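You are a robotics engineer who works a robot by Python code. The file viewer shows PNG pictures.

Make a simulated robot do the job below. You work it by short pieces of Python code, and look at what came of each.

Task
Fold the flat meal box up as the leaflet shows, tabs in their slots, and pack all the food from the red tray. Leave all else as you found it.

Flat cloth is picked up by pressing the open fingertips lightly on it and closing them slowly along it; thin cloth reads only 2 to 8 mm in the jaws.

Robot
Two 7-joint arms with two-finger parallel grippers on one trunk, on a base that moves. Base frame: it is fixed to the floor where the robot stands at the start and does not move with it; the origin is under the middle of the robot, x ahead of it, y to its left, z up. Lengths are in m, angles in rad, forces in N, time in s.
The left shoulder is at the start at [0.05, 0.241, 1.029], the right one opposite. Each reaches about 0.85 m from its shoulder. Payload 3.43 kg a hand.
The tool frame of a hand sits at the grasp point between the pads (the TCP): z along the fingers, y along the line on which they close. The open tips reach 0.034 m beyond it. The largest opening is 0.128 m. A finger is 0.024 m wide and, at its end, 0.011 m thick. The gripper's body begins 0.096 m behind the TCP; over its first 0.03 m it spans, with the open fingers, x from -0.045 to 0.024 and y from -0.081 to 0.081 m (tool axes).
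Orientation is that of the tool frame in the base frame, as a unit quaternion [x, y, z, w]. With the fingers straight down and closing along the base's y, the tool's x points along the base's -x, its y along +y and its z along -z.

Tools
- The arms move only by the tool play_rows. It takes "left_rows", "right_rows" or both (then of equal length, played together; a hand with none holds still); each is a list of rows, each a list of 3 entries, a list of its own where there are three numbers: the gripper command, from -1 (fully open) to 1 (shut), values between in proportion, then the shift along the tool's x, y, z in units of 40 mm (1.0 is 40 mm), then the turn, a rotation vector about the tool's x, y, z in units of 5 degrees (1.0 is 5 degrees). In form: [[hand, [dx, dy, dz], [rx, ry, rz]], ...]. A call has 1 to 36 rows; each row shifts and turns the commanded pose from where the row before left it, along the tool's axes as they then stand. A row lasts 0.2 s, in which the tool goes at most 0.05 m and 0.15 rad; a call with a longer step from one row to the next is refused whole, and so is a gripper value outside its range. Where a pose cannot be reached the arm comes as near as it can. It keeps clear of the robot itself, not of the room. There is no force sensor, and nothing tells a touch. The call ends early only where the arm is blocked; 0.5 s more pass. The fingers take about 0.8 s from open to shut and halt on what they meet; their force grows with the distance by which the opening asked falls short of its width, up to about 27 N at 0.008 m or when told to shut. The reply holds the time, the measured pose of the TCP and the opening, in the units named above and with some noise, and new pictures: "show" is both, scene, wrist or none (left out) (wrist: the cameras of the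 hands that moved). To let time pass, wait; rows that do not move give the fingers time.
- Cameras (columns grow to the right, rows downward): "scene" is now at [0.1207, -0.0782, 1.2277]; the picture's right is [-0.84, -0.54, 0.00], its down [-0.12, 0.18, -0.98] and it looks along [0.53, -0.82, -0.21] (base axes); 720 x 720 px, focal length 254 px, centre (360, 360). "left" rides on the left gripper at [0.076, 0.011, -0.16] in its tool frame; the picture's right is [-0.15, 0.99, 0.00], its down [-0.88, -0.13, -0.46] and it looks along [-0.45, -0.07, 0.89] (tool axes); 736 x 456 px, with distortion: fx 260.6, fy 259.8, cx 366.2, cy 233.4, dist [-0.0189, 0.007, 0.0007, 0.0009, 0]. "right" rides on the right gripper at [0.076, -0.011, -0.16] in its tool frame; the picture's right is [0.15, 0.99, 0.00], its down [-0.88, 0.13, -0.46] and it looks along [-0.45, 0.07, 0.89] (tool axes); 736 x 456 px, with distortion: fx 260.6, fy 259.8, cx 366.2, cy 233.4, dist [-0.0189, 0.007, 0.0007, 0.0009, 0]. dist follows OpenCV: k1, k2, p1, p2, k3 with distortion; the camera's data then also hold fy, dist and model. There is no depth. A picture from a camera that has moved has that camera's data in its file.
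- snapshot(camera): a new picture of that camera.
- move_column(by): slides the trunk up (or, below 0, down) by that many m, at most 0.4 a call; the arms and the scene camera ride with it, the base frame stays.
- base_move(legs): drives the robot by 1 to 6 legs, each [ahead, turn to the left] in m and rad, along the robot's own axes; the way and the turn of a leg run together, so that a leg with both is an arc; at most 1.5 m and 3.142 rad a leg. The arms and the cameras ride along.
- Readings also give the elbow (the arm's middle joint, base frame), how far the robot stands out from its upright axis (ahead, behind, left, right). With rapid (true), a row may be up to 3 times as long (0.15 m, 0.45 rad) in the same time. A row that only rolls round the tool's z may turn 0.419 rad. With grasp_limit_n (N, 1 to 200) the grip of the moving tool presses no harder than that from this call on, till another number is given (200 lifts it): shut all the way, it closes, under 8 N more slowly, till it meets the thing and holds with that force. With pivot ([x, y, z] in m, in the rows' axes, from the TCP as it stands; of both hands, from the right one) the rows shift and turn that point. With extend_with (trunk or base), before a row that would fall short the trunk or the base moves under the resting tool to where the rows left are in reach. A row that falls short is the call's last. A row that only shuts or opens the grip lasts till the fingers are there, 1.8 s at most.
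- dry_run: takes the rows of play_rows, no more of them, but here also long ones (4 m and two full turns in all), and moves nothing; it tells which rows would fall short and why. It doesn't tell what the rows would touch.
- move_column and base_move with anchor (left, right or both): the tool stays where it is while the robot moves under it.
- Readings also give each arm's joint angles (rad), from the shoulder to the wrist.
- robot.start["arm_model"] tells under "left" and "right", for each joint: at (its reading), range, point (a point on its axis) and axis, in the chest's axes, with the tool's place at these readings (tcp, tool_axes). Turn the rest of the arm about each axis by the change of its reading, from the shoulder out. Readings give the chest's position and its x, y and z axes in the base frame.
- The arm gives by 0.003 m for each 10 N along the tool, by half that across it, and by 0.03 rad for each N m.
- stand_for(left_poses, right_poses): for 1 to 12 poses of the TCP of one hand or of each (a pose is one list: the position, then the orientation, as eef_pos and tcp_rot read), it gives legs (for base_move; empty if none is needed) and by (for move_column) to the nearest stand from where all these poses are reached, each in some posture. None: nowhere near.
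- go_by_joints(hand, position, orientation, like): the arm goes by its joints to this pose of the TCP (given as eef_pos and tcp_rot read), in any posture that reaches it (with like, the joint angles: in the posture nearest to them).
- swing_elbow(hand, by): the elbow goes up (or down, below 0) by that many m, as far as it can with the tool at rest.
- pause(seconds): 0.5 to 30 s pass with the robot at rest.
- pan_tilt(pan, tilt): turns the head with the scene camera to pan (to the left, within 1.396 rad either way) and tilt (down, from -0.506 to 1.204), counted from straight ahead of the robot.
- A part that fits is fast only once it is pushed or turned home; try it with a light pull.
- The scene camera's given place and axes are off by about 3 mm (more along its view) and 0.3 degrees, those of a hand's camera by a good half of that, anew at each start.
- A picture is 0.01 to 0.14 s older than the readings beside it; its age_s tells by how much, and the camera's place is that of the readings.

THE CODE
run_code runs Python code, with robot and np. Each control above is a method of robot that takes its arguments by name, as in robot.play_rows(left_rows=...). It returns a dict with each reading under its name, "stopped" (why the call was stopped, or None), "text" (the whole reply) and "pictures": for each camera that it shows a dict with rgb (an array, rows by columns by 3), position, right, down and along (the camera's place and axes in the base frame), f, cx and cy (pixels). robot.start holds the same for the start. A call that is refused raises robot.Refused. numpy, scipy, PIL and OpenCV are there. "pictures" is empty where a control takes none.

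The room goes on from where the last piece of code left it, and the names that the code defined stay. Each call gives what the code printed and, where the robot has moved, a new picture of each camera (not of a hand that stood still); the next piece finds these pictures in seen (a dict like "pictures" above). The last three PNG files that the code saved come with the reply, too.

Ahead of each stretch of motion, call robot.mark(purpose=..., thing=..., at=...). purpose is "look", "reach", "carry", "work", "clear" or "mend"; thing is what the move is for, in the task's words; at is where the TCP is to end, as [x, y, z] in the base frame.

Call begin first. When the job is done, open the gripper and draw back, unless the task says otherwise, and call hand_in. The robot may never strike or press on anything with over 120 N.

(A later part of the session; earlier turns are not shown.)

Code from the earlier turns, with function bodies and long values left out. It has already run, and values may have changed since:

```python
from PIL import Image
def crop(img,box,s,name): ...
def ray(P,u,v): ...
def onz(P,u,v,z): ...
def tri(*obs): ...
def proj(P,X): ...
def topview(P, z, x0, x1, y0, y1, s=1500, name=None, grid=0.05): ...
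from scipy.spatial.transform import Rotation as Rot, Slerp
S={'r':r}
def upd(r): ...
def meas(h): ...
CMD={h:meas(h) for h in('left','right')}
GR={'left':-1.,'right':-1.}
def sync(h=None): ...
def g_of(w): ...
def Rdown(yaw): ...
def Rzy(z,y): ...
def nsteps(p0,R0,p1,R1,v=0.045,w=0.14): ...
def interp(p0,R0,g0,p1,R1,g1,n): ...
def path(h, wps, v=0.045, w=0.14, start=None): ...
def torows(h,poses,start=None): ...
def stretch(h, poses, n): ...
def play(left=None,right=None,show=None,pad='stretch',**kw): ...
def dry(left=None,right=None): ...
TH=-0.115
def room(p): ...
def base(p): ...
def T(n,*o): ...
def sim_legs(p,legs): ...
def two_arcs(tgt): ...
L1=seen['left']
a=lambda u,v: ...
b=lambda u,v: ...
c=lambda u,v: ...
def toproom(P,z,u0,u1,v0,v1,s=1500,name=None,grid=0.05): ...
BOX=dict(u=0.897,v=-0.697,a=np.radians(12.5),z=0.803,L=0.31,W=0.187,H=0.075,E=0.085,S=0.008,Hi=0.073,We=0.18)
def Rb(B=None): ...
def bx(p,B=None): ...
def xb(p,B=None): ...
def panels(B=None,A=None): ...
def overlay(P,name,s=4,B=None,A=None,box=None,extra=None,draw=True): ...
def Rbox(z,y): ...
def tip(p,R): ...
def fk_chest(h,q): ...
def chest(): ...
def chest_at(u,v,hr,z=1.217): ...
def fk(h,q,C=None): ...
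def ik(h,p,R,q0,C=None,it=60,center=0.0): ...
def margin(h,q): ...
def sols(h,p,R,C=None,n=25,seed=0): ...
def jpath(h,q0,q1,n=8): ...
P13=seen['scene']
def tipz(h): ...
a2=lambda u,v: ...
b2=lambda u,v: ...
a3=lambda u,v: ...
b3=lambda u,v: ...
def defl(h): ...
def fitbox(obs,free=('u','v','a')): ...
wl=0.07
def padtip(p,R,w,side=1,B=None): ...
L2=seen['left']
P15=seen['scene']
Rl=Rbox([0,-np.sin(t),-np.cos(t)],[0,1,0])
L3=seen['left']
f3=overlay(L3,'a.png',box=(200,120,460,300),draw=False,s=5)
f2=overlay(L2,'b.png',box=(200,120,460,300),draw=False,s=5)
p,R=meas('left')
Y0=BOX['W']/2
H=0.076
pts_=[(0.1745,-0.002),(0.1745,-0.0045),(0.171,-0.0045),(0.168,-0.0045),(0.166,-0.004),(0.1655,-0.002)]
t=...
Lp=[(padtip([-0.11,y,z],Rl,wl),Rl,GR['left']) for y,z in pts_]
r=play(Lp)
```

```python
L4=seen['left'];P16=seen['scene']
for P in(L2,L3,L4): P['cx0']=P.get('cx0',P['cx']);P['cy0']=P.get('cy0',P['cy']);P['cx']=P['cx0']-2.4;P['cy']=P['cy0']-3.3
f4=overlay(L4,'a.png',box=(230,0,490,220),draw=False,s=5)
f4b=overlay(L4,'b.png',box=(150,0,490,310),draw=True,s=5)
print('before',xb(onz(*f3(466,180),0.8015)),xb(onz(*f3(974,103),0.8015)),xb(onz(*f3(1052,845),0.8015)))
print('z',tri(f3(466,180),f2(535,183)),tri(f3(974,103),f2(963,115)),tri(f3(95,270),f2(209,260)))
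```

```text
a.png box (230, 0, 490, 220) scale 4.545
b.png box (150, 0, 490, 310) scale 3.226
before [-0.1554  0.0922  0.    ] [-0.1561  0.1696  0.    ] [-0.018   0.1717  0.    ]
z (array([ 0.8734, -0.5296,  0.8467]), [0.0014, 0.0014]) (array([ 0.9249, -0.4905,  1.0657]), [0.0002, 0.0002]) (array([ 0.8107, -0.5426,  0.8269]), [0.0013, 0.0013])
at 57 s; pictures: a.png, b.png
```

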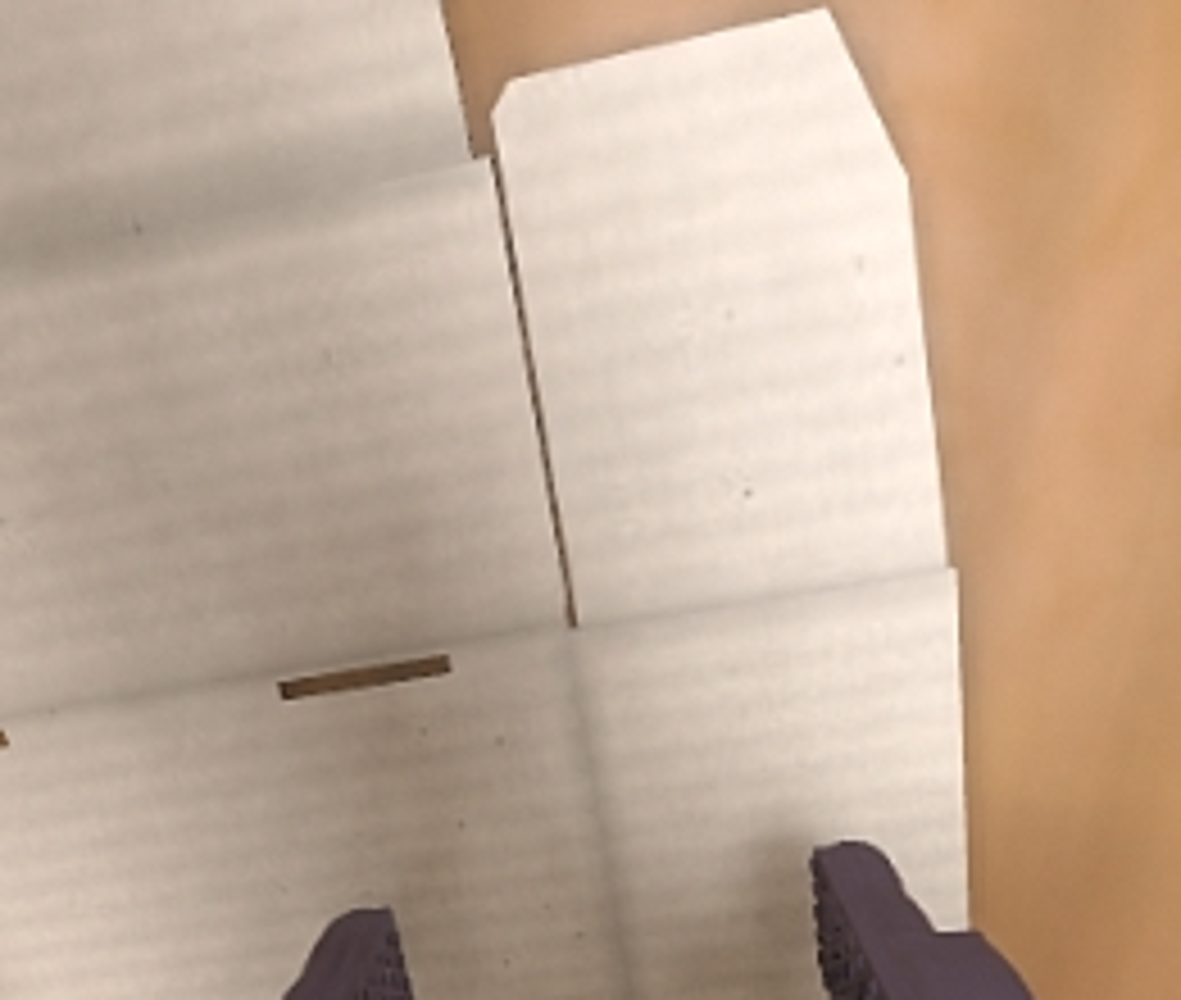

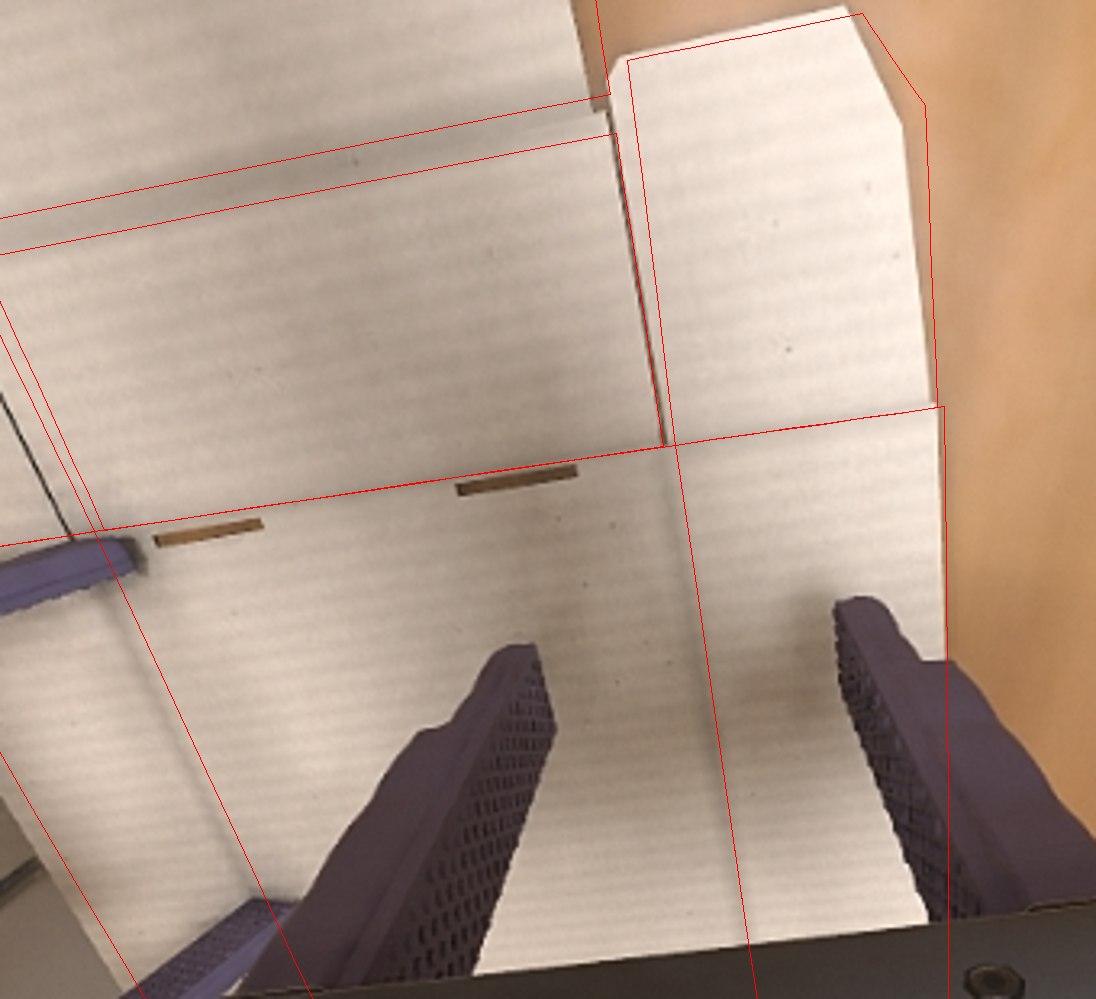

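```python
print('after',xb(onz(*f4(574,626),0.8015)),xb(onz(*f4(957,569),0.8015)),xb(onz(*f4(969,930),0.8015)),xb(onz(*f4(827,8),0.8015)))
print('before',xb(onz(*f3(466,180),0.8015)),xb(onz(*f3(974,103),0.8015)), xb(onz(L2,120+729/3.125,53/3.125,0.8015)))
print(tri(f4(574,626),f3(466,180)),tri(f4(957,569),f3(974,103)),tri(f4(283,699),f3(95,270)))
crop(P15,(260,330,520,540),4.5,'a.png');crop(P16,(260,330,520,540),4.5,'b.png')
print(S['r']['text'])
```

```text
after [-0.1552  0.0906  0.    ] [-0.1556  0.1674  0.    ] [-0.0779  0.1691  0.    ] [-0.2466  0.1476  0.    ]
before [-0.1554  0.0922  0.    ] [-0.1561  0.1696  0.    ] [-0.2441  0.1523  0.    ]
(array([ 0.8556, -0.5377,  0.7954]), [0.0001, 0.0001]) (array([ 0.9354, -0.5317,  0.7886]), [0.0001, 0.0001]) (array([ 0.7914, -0.5484,  0.798 ]), [0.0004, 0.0004])
t: 57.0
left_eef_pos: [0.8679, -0.5794, 0.8972]
left_tcp_rot: [0.677, 0.735, -0.021, -0.019]
left_width: 0.07
left_joint angles: [1.428, 0.154, -1.614, 1.079, 1.534, -1.454, -0.124]
left_elbow: [0.8029, -0.293, 1.1697]
right_eef_pos: [0.6763, -0.6281, 0.8379]
right_tcp_rot: [-0.05, 0.983, 0.009, 0.175]
right_width: 0.1279
right_joint angles: [1.246, 0.686, -1.801, 2.145, 0.794, -1.18, 1.098]
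right_elbow: [0.4469, -0.8882, 1.1294]
left joints allow a turn about the tool's z of: [2.793, -3.142]
trunk travel left (down, up): [-0.389, 0.012]
robot x, y, heading: [0.3669, -0.3807, -0.437]
stands out: [0.612, 0.28, 0.333, 0.486]
chest position: [0.3661, -0.3832, 1.2154]
chest axes: [[0.9059, -0.4235, 0.0007], [0.4235, 0.9059, 0.0], [-0.0006, 0.0003, 1.0]]
head pan, tilt: [-0.002, 0.799]
at 57 s; pictures: a.png, b.png
```

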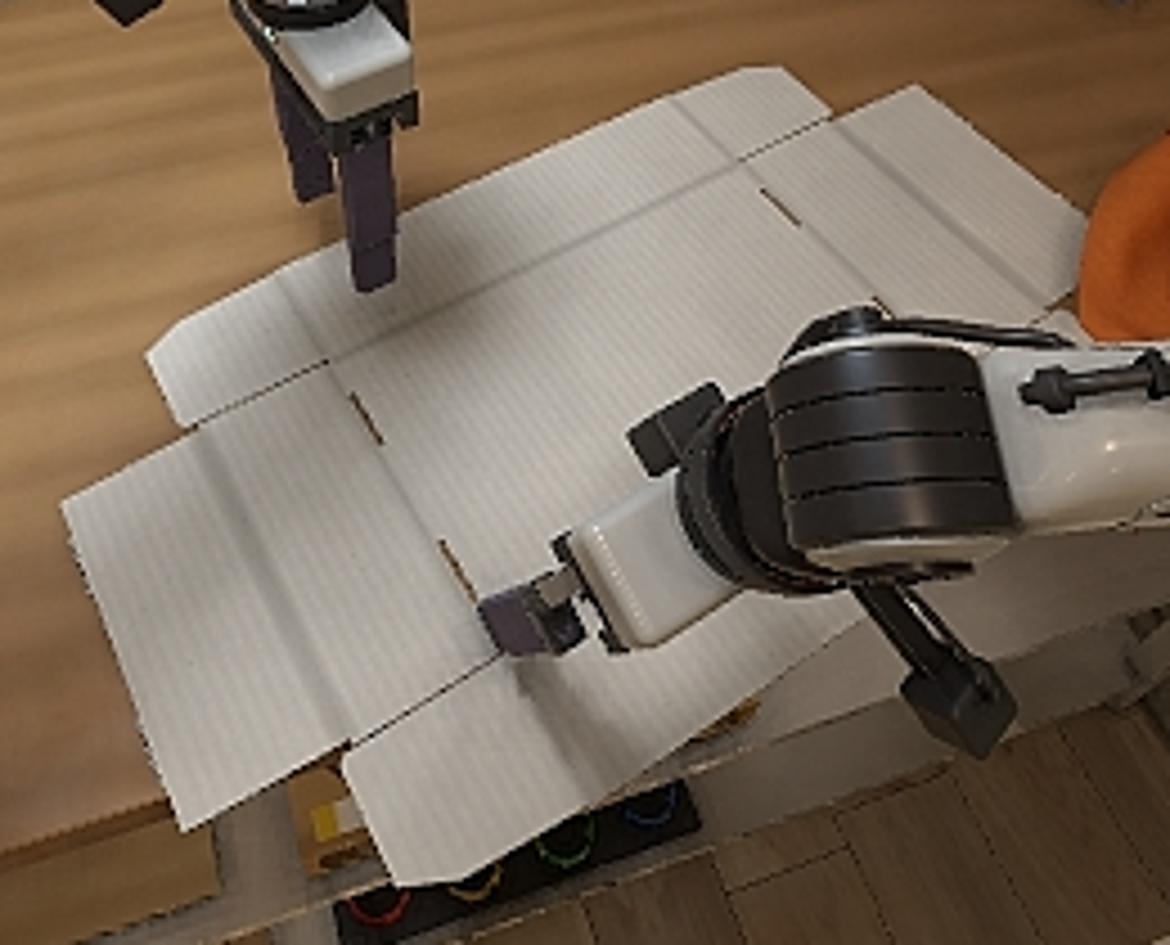

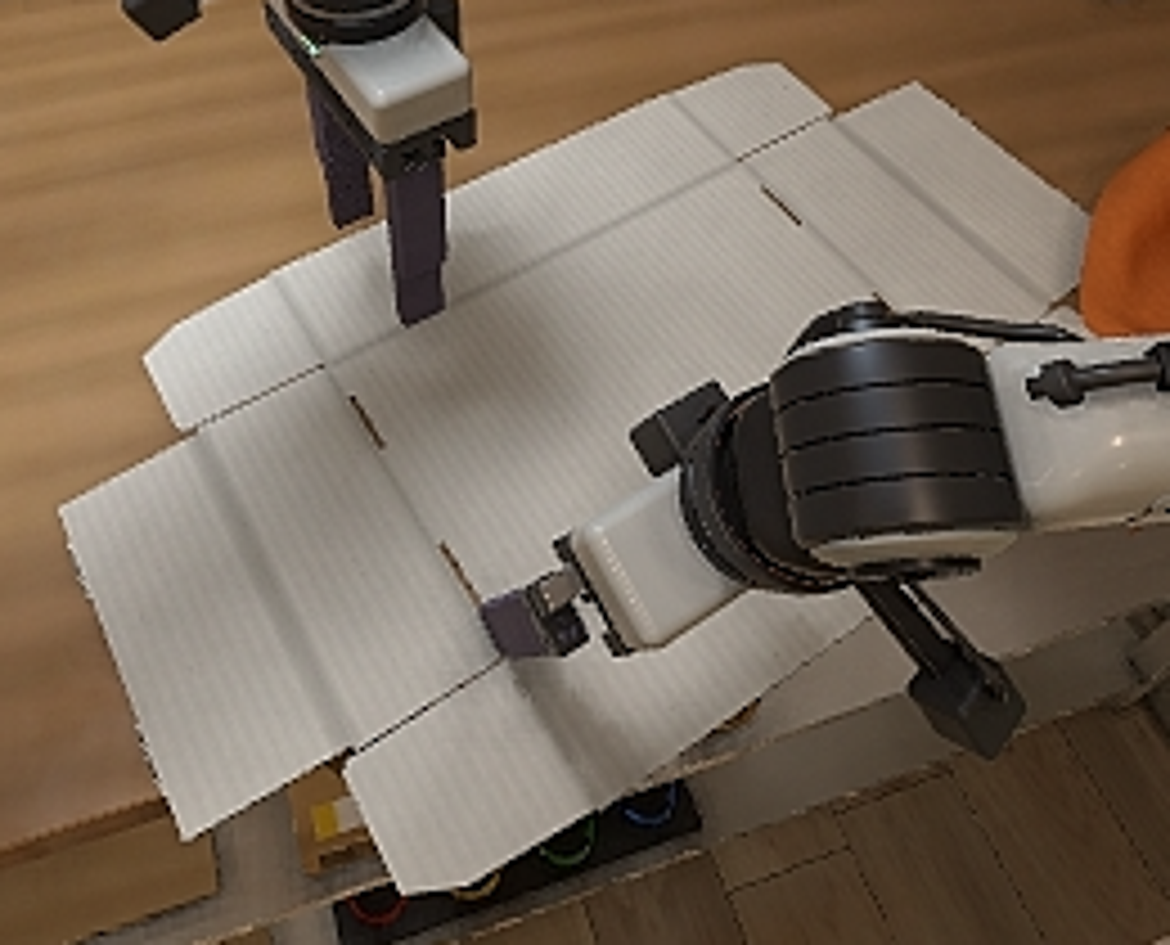

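```python
BOX.update(a=BOX['a']+np.radians(0.9))
fitbox([(f4(574,626),[-0.155,0.0925,0]),(f4(957,569),[-0.155,0.1695,0]),(f4b(72,541),[-0.155,-0.0935,0]),(f4(969,930),[-0.078,0.1695,0])])
t=np.radians(15)
Rlh=Rbox([np.sin(t),0,-np.cos(t)],[0,1,0])
pH=tip([-0.12,0.015,0.0031],Rlh)
Lp=path('left',[(pH+[0,0,0.015],Rlh,None,0.025),(pH+[0,0,-0.003],None,None,0.006)])
Rrag=Rdown(TH+0.2)
prag=base([0.83,-0.90,0.96])
Rp=path('right',[(CMD['right'][0]+[0,0,0.06],None,None,0.03),(prag,Rrag,g_of(0.09))])
dry(Lp,Rp)
robot.mark(purpose="mend", thing="orange rag dragged by the meal box", at=prag.tolist())
r=play(Lp,Rp,pad='hold')
print(tipz('left'),room(r['left_elbow']),room(r['right_elbow']))
```

```text
{'u': 0.8517, 'v': -0.6058, 'a': 0.2032} deg 11.64 res [-1.2  0.2 -1.1 -0.   4.8 -1.7 -2.  -0.5]
left every row is in reach
right every row is in reach
left at [ 0.7814 -0.5695  0.8384] err [1.3 0.4 4. ] mm [-0.1  0.2  0.2] deg w 0.0699 q [1.3, 0.386, -1.717, 1.658, 1.213, -1.1, 0.307]
right at [ 0.7213 -0.9923  0.9591] err [ 0.1 -3.  -0.9] mm [-0.3 -0.1  0.3] deg w 0.0899 q [1.569, 0.789, -1.649, 1.014, 1.611, -1.499, -0.302]
[0.8026, 0.8023] [ 0.8286 -0.1236  1.1342] [ 0.5351 -0.8541  1.2134]
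at 60 s; pictures: scene, right, left
```

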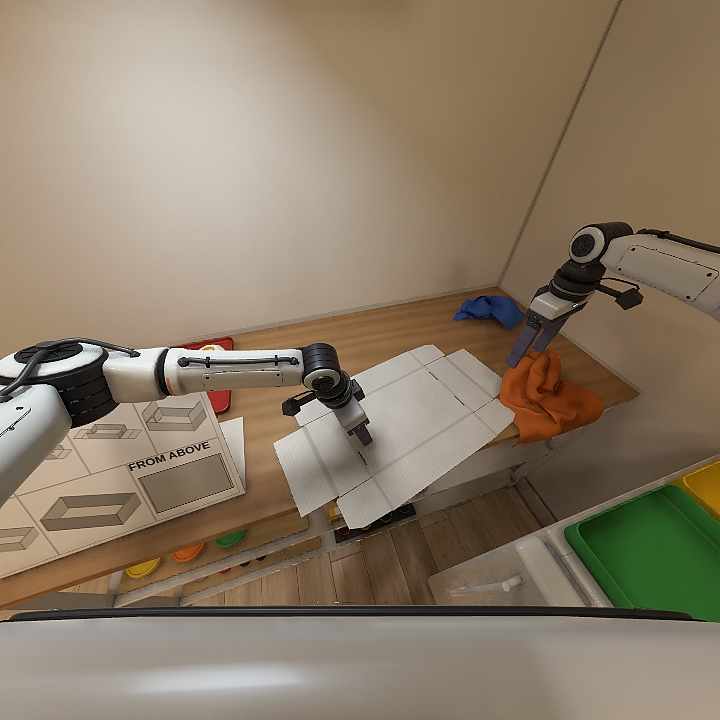

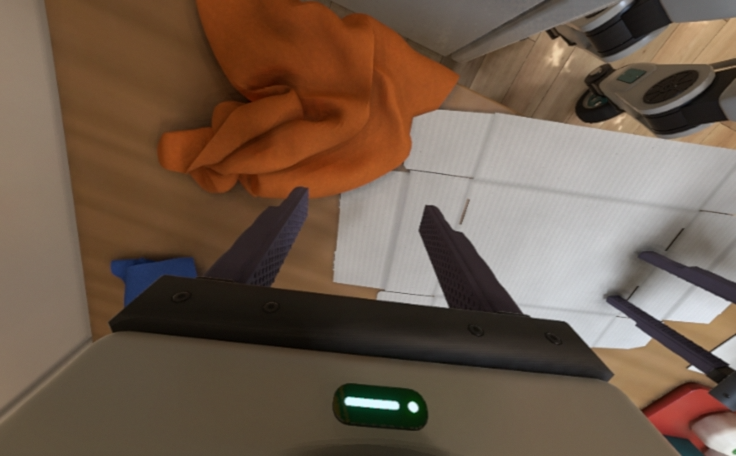

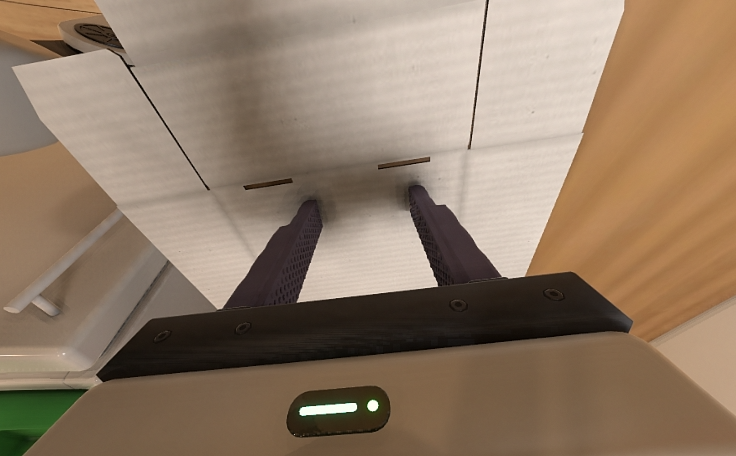

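```python
R7=seen['right'];P17=seen['scene'];L5=seen['left']
A=toproom(P13,0.81,0.6,1.1,-1.3,-0.75,1100);Bm=toproom(P17,0.81,0.6,1.1,-1.3,-0.75,1100)
im=Image.new('RGB',(A.width*2,A.height*2));im.paste(A,(0,0));im.paste(Bm,(A.width,0));im.paste(toproom(L1,0.81,0.6,1.1,-1.3,-0.75,1100),(0,A.height));im.paste(toproom(R7,0.81,0.6,1.1,-1.3,-0.75,1100),(A.width,A.height));im.save('a.png')
crop(R7,(140,0,500,240),3.5,'b.png');crop(P17,(480,330,630,460),7,'c.png')
```

```text
at 60 s; pictures: a.png, b.png, c.png
```

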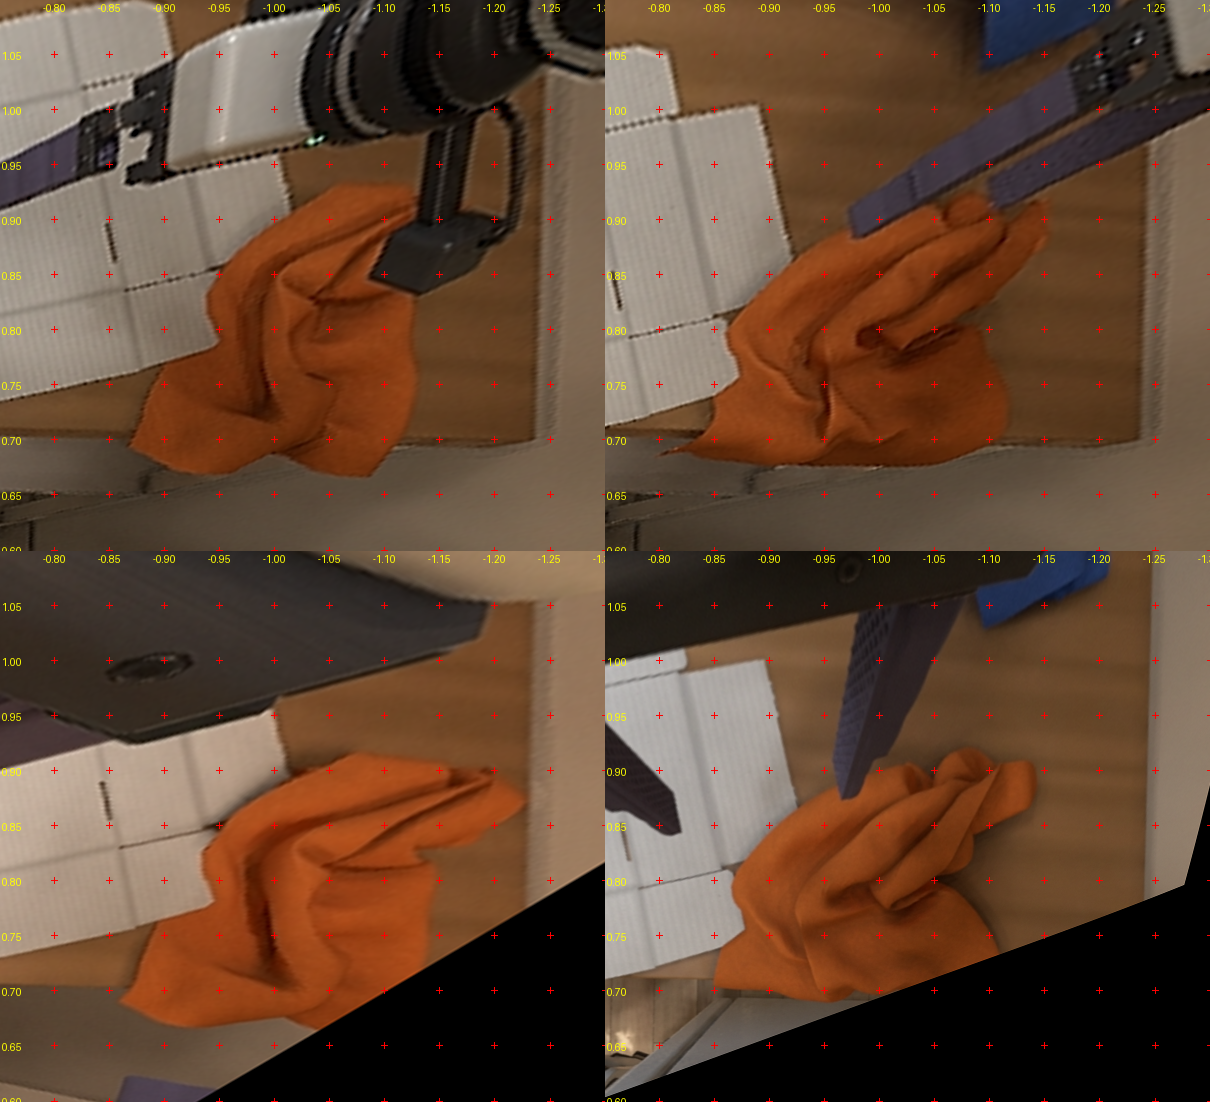

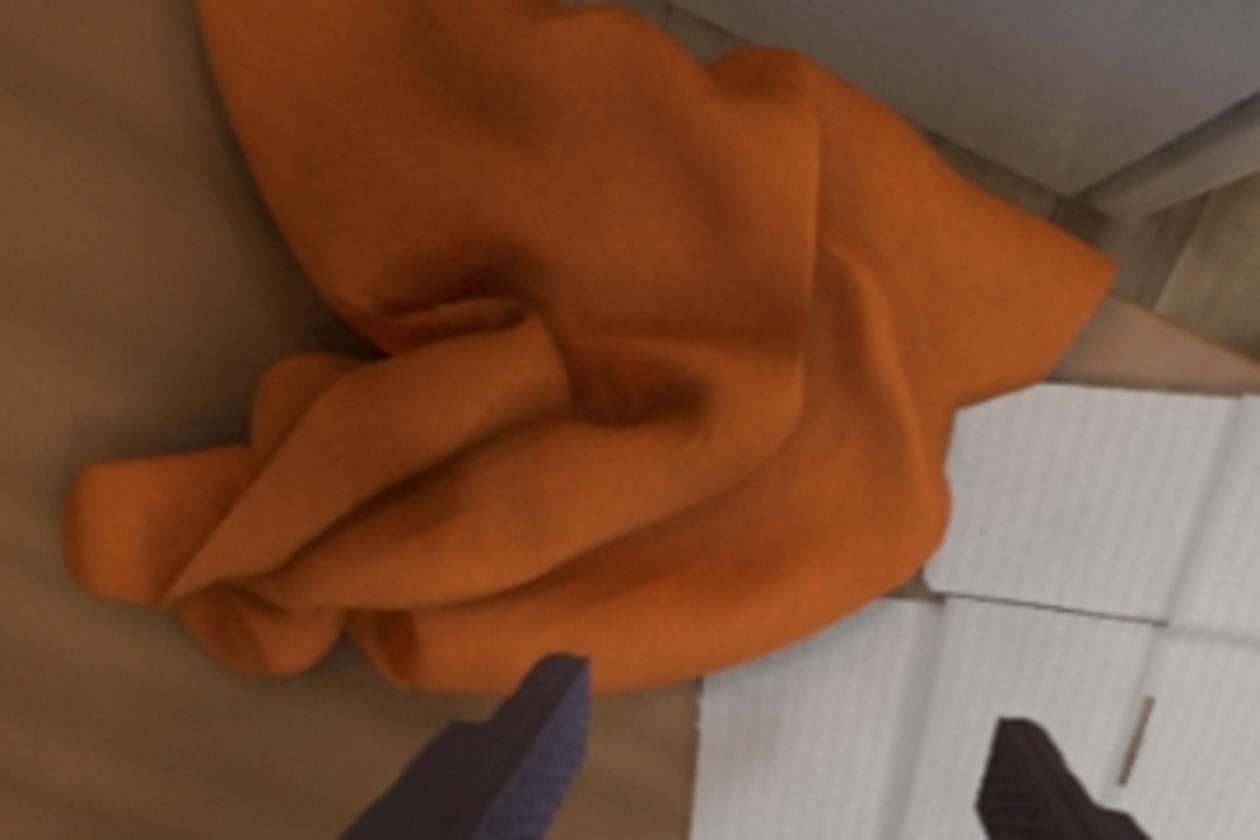

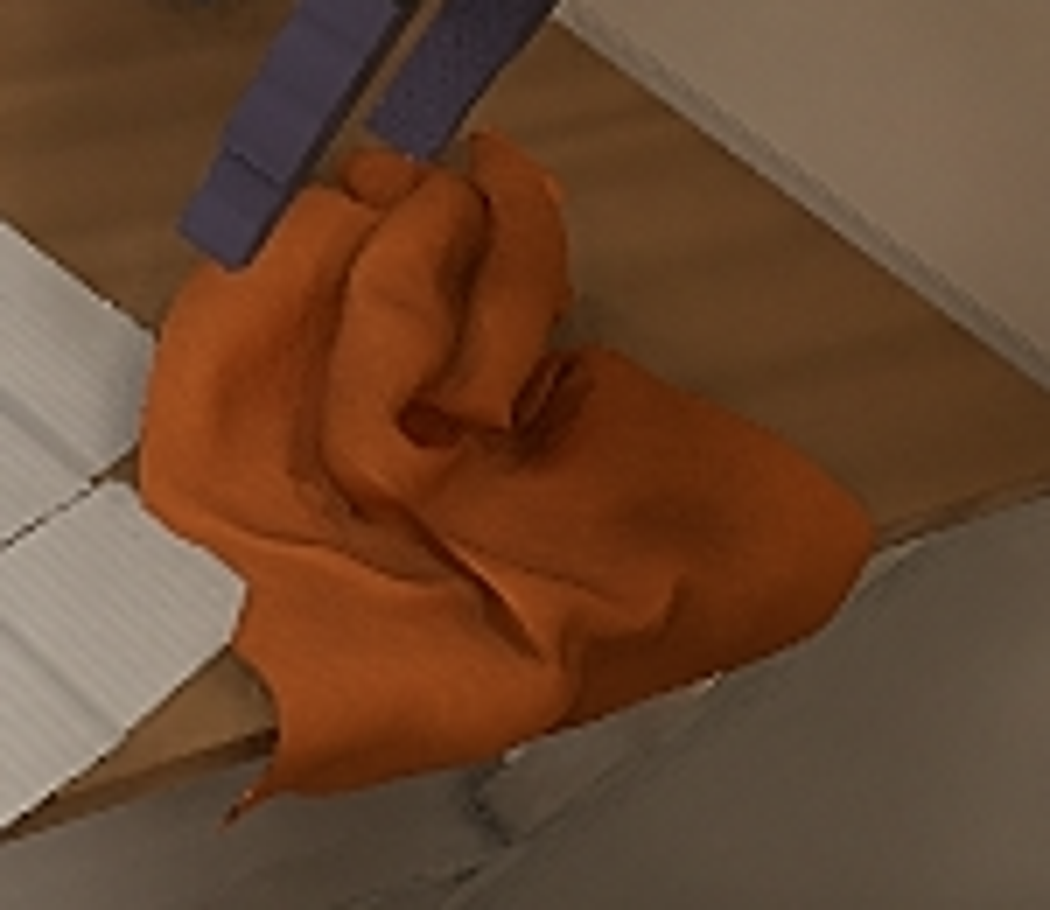

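```python
Rg=Rdown(TH-0.35)
pg=base([0.795,-0.903,0.8065+0.034])
Rp=path('right',[(pg+[0,0,0.05],Rg,g_of(0.10),0.035),(pg,None,None,0.025)])
dry(right=Rp)
robot.mark(purpose="mend", thing="orange rag dragged by the meal box", at=pg.tolist())
r=play(right=Rp+[(pg,Rg,1.0)],grasp_limit_n=12)
```

```text
right every row is in reach
right at [ 0.6851 -0.9869  0.8416] err [-1.   1.4  1.1] mm [-0.1 -0.2  0. ] deg w 0.0038 q [1.356, 0.859, -1.686, 1.103, 1.569, -1.257, 0.278]
at 68 s; pictures: scene, right
```

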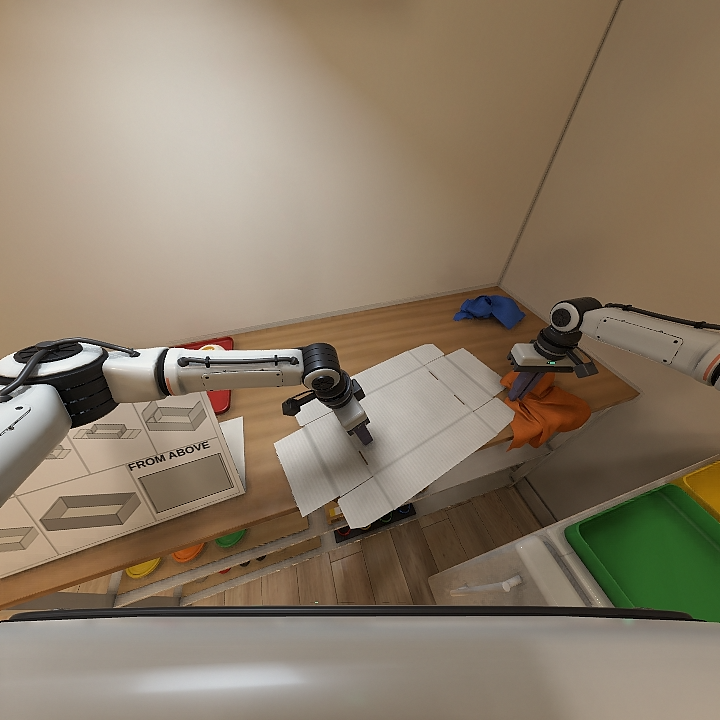

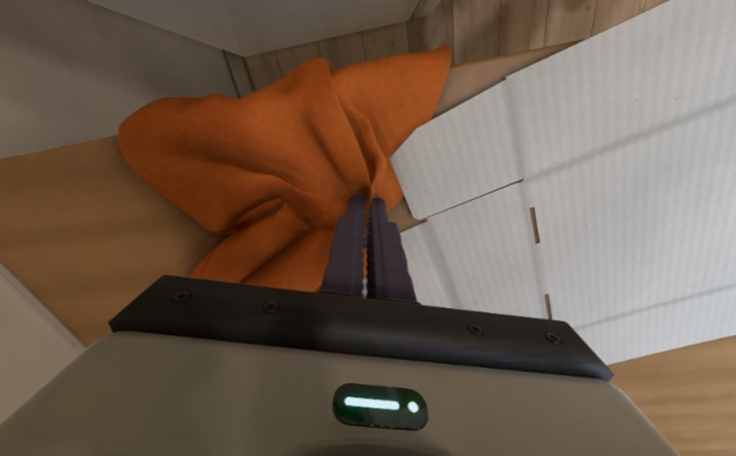

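```python
pg2=pg+base([0.05,-0.085,0])
robot.mark(purpose="mend", thing="orange rag dragged by the meal box", at=pg2.tolist())
r=play(right=path('right',[(pg+base([0.015,-0.03,0.012]),None,None,0.02),(pg2+[0,0,0.008],None,None,0.02)]),show='both')
R8=r['pictures']['right'];P18=r['pictures']['scene']
A=toproom(P13,0.81,0.6,1.1,-1.3,-0.75,1100);Bm=toproom(P18,0.81,0.6,1.1,-1.3,-0.75,1100)
im=Image.new('RGB',(A.width*2,A.height*2));im.paste(A,(0,0));im.paste(Bm,(A.width,0));im.paste(toproom(L1,0.81,0.6,1.1,-1.3,-0.75,1100),(0,A.height));im.paste(toproom(R8,0.81,0.6,1.1,-1.3,-0.75,1100),(A.width,A.height));im.save('a.png')
```

```text
right at [ 0.7161 -1.0595  0.8516] err [-9.9 18.9  3.1] mm [ 0.1 -0.1  0.3] deg w 0.0038 q [1.333, 0.468, -1.56, 0.19, 1.632, -1.346, -0.264]
at 70 s; pictures: scene, right, a.png
```

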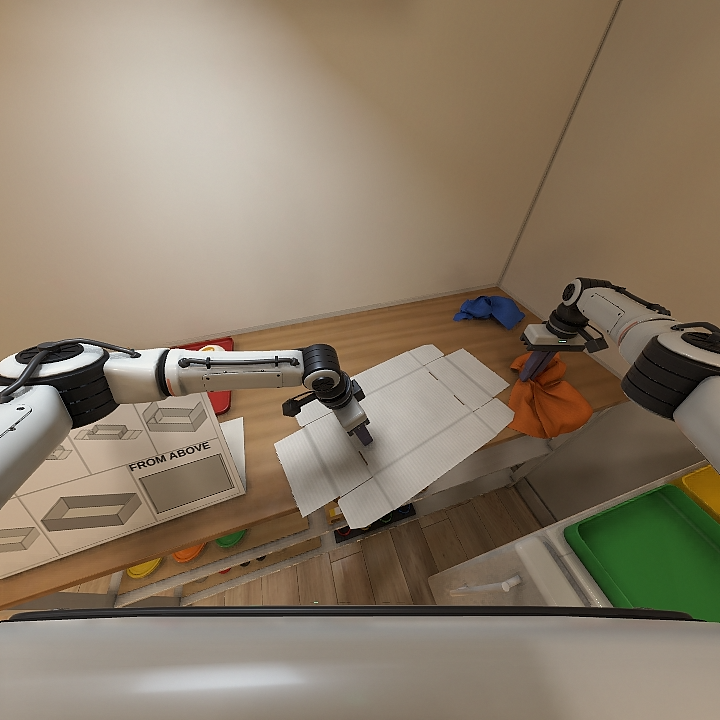

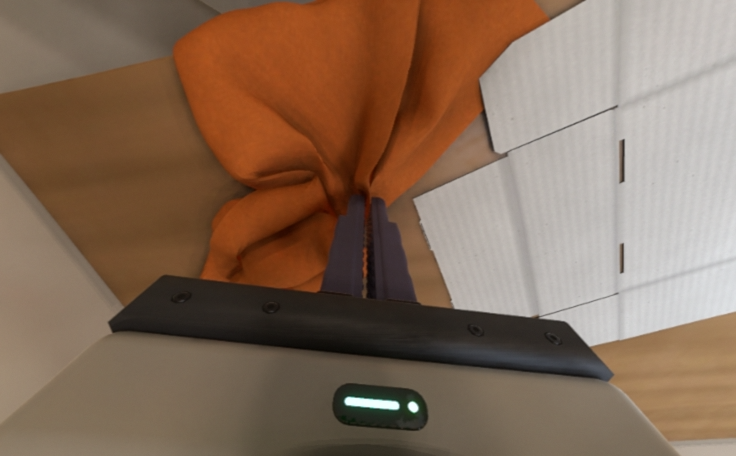

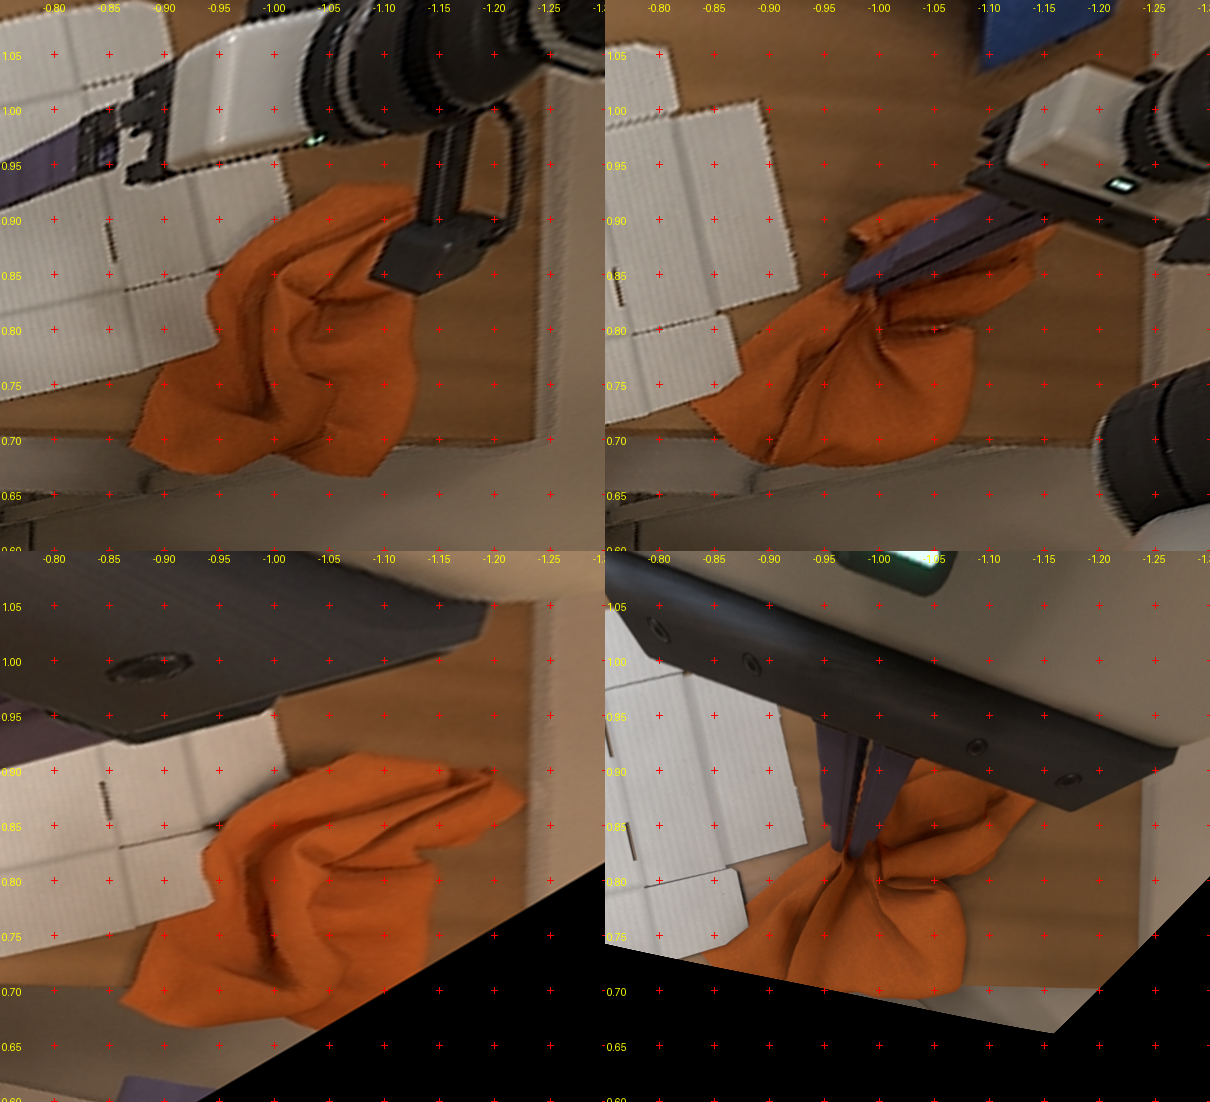

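```python
print(S['r']['text'][:400])
sync('right')
tp=CMD['right'][0]+CMD['right'][1].apply([0,0,0.034])
d=base([0.7,-0.7,0]);d/=np.linalg.norm(d)
Rg2=Rot.from_rotvec(np.cross([0,0,-1],d)*np.radians(22))*Rg
tp2=tp+base([0.008,-0.05,0.0])
pg3=tp2-Rg2.apply([0,0,0.034])
Rp=path('right',[(pg3,Rg2,None)],w=0.1)
dry(right=Rp);print(room(tp2),Rg2.apply([0,0,1]))
robot.mark(purpose="mend", thing="orange rag dragged by the meal box", at=pg3.tolist())
r=play(right=Rp,show='both')
R8=r['pictures']['right'];P18=r['pictures']['scene']
Bm=toproom(P18,0.81,0.6,1.1,-1.3,-0.75,1100)
im.paste(Bm,(A.width,0));im.paste(toproom(R8,0.81,0.6,1.1,-1.3,-0.75,1100),(A.width,A.height));im.save('a.png')
```

```text
t: 69.4
left_eef_pos: [0.7807, -0.5694, 0.8378]
left_tcp_rot: [0.667, 0.733, -0.089, 0.099]
left_width: 0.0699
left_joint angles: [1.295, 0.384, -1.719, 1.655, 1.208, -1.094, 0.307]
left_elbow: [0.8111, -0.2203, 1.1359]
right_eef_pos: [0.7161, -1.0595, 0.8516]
right_tcp_rot: [0.228, 0.974, 0.001, 0.001]
right_width: 0.0038
right_joint angles: [1.333, 0.468, -1.56, 0.19, 1.632, -1.346, -0.264]
righ
right every row is in reach
[ 0.841  -1.0203  0.8176] [ 0.23274234 -0.29353212 -0.92718385]
right at [ 0.7123 -1.1006  0.8466] err [ 1.8 -0.5 -2.5] mm [ 0.   0.3 -0.4] deg w 0.0038 q [1.37, 0.883, -1.763, 0.981, 1.401, -0.904, 0.257]
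at 71 s; pictures: scene, right, a.png
```

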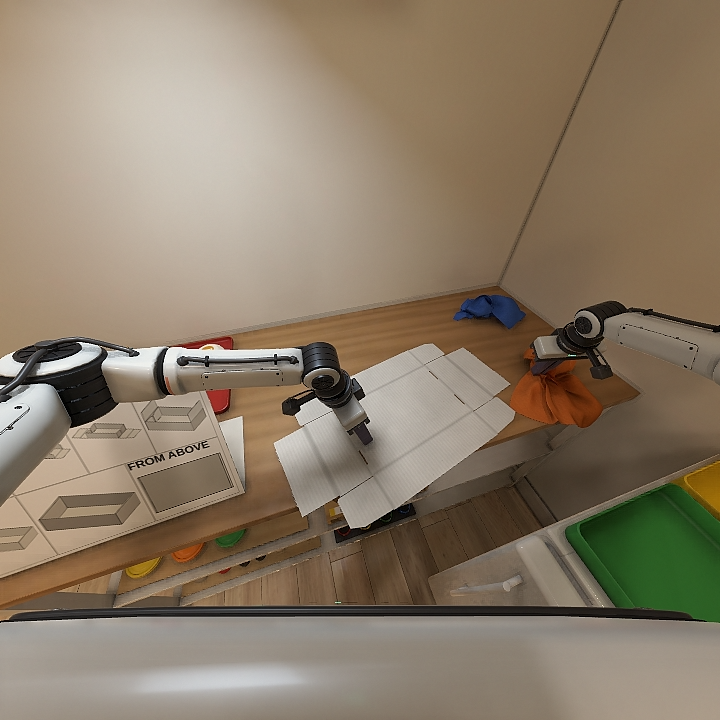

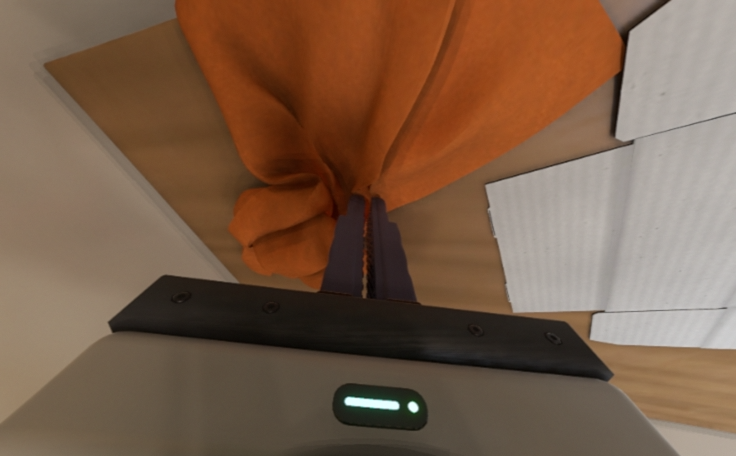

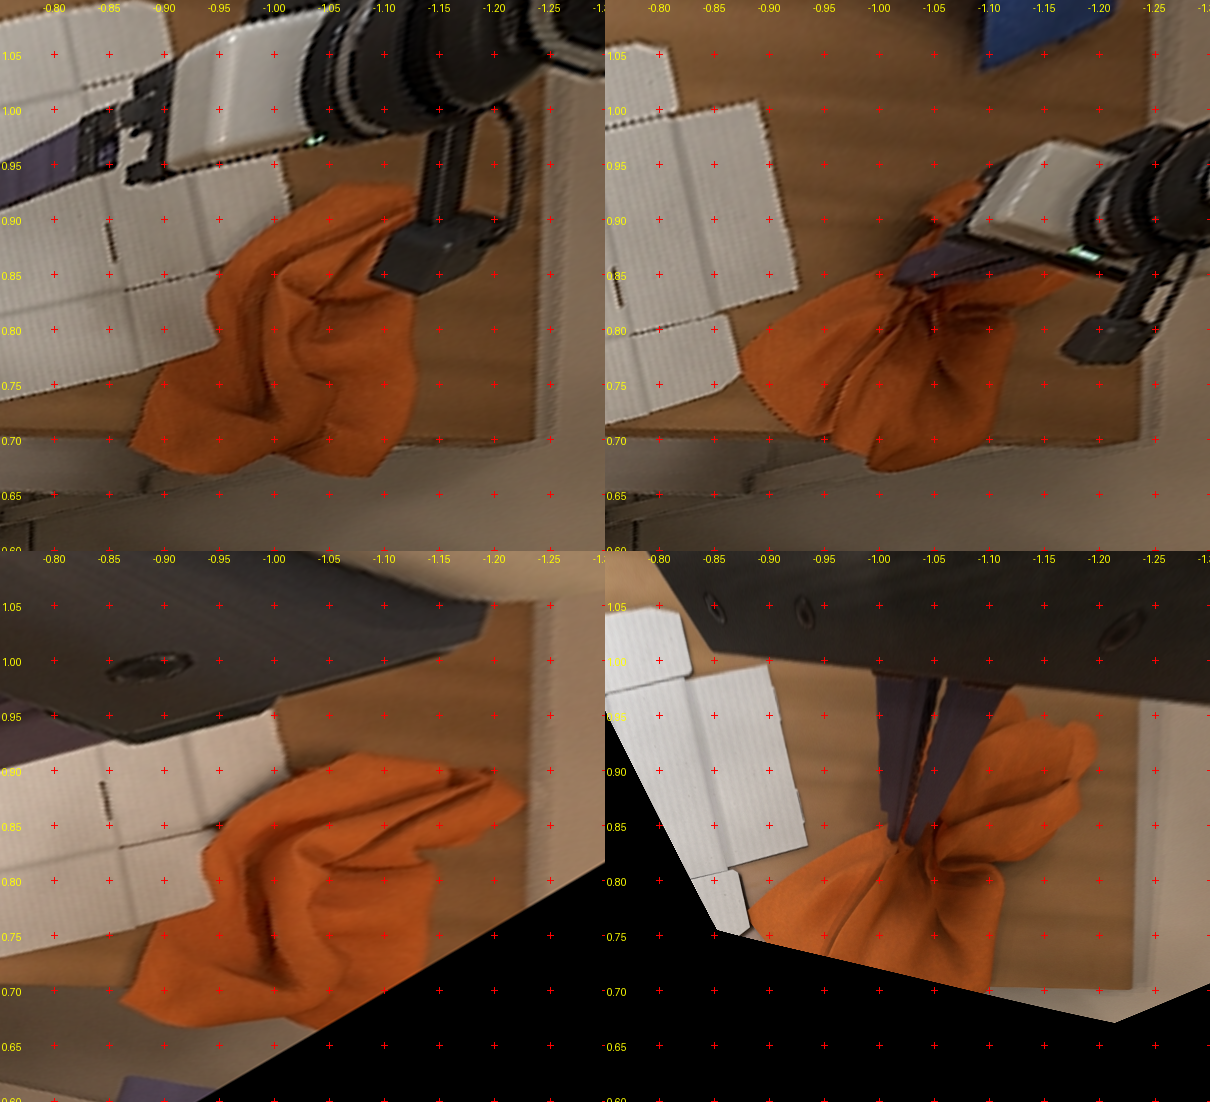

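```python
def Rwall(tdeg,B=None):  # near wall, camera to the right; +y finger is the outer one
    t=np.radians(tdeg);return Rb(B)*Rzy([0,np.sin(t),-np.cos(t)],[0,-np.cos(t),-np.sin(t)])
XL=-0.04;w0=0.11
p0,R0_=CMD['right']
Ra=Rwall(30)
Rp=[(p0,R0_,g_of(0.035))]
Rmid=R0_*Rot.from_rotvec((R0_.inv()*Ra).as_rotvec()*0.15)
Rp+=path('right',[(p0+base([-0.025,0.02,0.075]),Rmid,g_of(0.045),0.03),(padtip([XL,-0.19,0.05],Ra,w0),Ra,g_of(w0)),(padtip([XL,-0.182,-0.005],Ra,w0),None,None,0.028),(padtip([XL,-0.172,-0.03],Ra,w0),None,None,0.028),(padtip([XL,-0.153,-0.038],Ra,w0),None,None,0.012)],start=Rp[0])
dry(right=Rp);print(len(Rp))
def trace(h,poses,every=3,C=None,q=None):
    q=S['r'][h+'_joint angles'] if q is None else q
    for i,(p,R,g) in enumerate(poses):
        q,e,pts=ik(h,p,R,q,C)
        if i%every==0 or i==len(poses)-1 or e>1e-3: print(i,q.round(2),round(e,4),margin(h,q),'elb',room(pts[3]).round(2),'wr',room(pts[5]).round(2))
    return q
trace('right',Rp)
```

```text
right every row is in reach
22
0 [ 1.38  0.9  -1.76  1.    1.4  -0.9   0.26] 0.0 (0.8, 3) elb [ 0.5  -0.87  1.17] wr [ 0.77 -0.95  1.07]
3 [ 1.53  1.12 -1.77  1.37  1.32 -0.98  0.08] 0.0 (0.8, 3) elb [ 0.44 -0.89  1.21] wr [ 0.73 -0.93  1.14]
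6 [ 1.54  1.27 -1.81  1.8   1.13 -0.95  0.01] 0.0 (0.71, 4) elb [ 0.39 -0.9   1.21] wr [ 0.68 -0.85  1.13]
9 [ 1.53  1.33 -1.85  2.11  0.96 -0.94 -0.12] 0.0 (0.41, 4) elb [ 0.37 -0.9   1.21] wr [ 0.64 -0.78  1.12]
12 [ 1.5   1.3  -1.9   2.33  0.8  -0.96 -0.25] 0.0 (0.18, 4) elb [ 0.38 -0.9   1.2 ] wr [ 0.6  -0.71  1.12]
15 [ 1.46  1.16 -1.95  2.49  0.67 -1.05 -0.37] 0.0 (0.02, 4) elb [ 0.42 -0.89  1.19] wr [ 0.58 -0.65  1.11]
16 [ 1.45  1.07 -1.96  2.51  0.64 -1.09 -0.4 ] 0.0091 (0.0, 4) elb [ 0.45 -0.89  1.19] wr [ 0.58 -0.63  1.11]
18 [ 1.31  1.01 -2.    2.4   0.45 -1.02 -0.35] 0.0 (0.11, 4) elb [ 0.46 -0.88  1.16] wr [ 0.58 -0.62  1.06]
21 [ 1.26  0.9  -2.    2.25  0.43 -0.97 -0.33] 0.0 (0.26, 4) elb [ 0.49 -0.87  1.14] wr [ 0.61 -0.62  1.02]
at 71 s; pictures: scene
```

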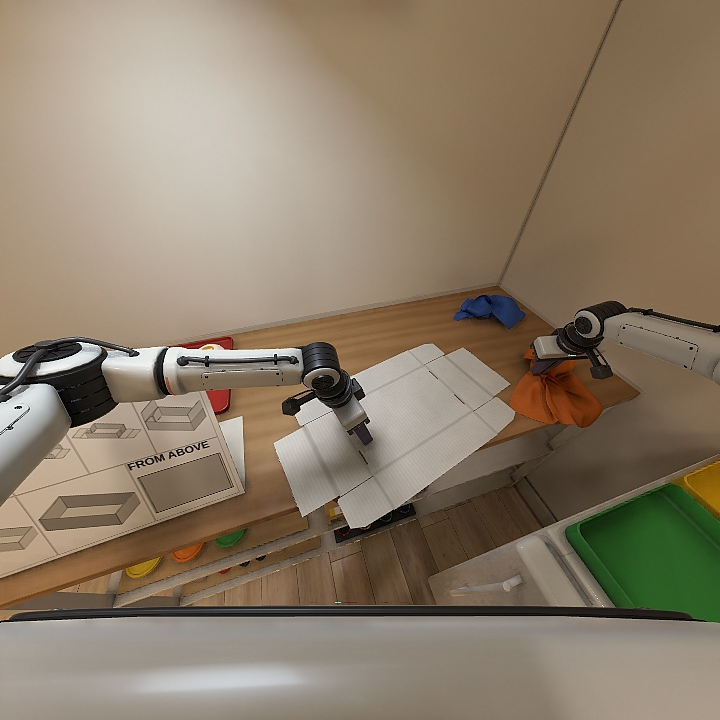

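```python
Rp=[(p0,R0_,g_of(0.035))]
Rp+=path('right',[(p0+base([-0.025,0.02,0.075]),Rmid,g_of(0.045),0.03),(padtip([XL+0.05,-0.19,0.03],Ra,w0),Ra,g_of(w0)),(padtip([XL+0.01,-0.184,-0.005],Ra,w0),None,None,0.03),(padtip([XL,-0.172,-0.03],Ra,w0),None,None,0.03),(padtip([XL,-0.153,-0.038],Ra,w0),None,None,0.012)],start=Rp[0])
dry(right=Rp);q=trace('right',Rp,100)
robot.mark(purpose="reach", thing="near long wall of the meal box", at=Rp[-1][0].tolist())
r=play(right=Rp,grasp_limit_n=200)
```

```text
right every row is in reach
0 [ 1.38  0.9  -1.76  1.    1.4  -0.9   0.26] 0.0 (0.8, 3) elb [ 0.5  -0.87  1.17] wr [ 0.77 -0.95  1.07]
21 [ 1.23  0.9  -1.98  2.25  0.43 -0.97 -0.35] 0.0 (0.26, 4) elb [ 0.49 -0.87  1.14] wr [ 0.61 -0.62  1.02]
right at [ 0.6535 -0.6718  0.8173] err [ 2.4 -1.3 -3.1] mm [-0.2  0.2 -0.2] deg w 0.1096 q [1.213, 0.892, -1.967, 2.22, 0.424, -0.965, -0.349]
at 77 s; pictures: scene, right
```

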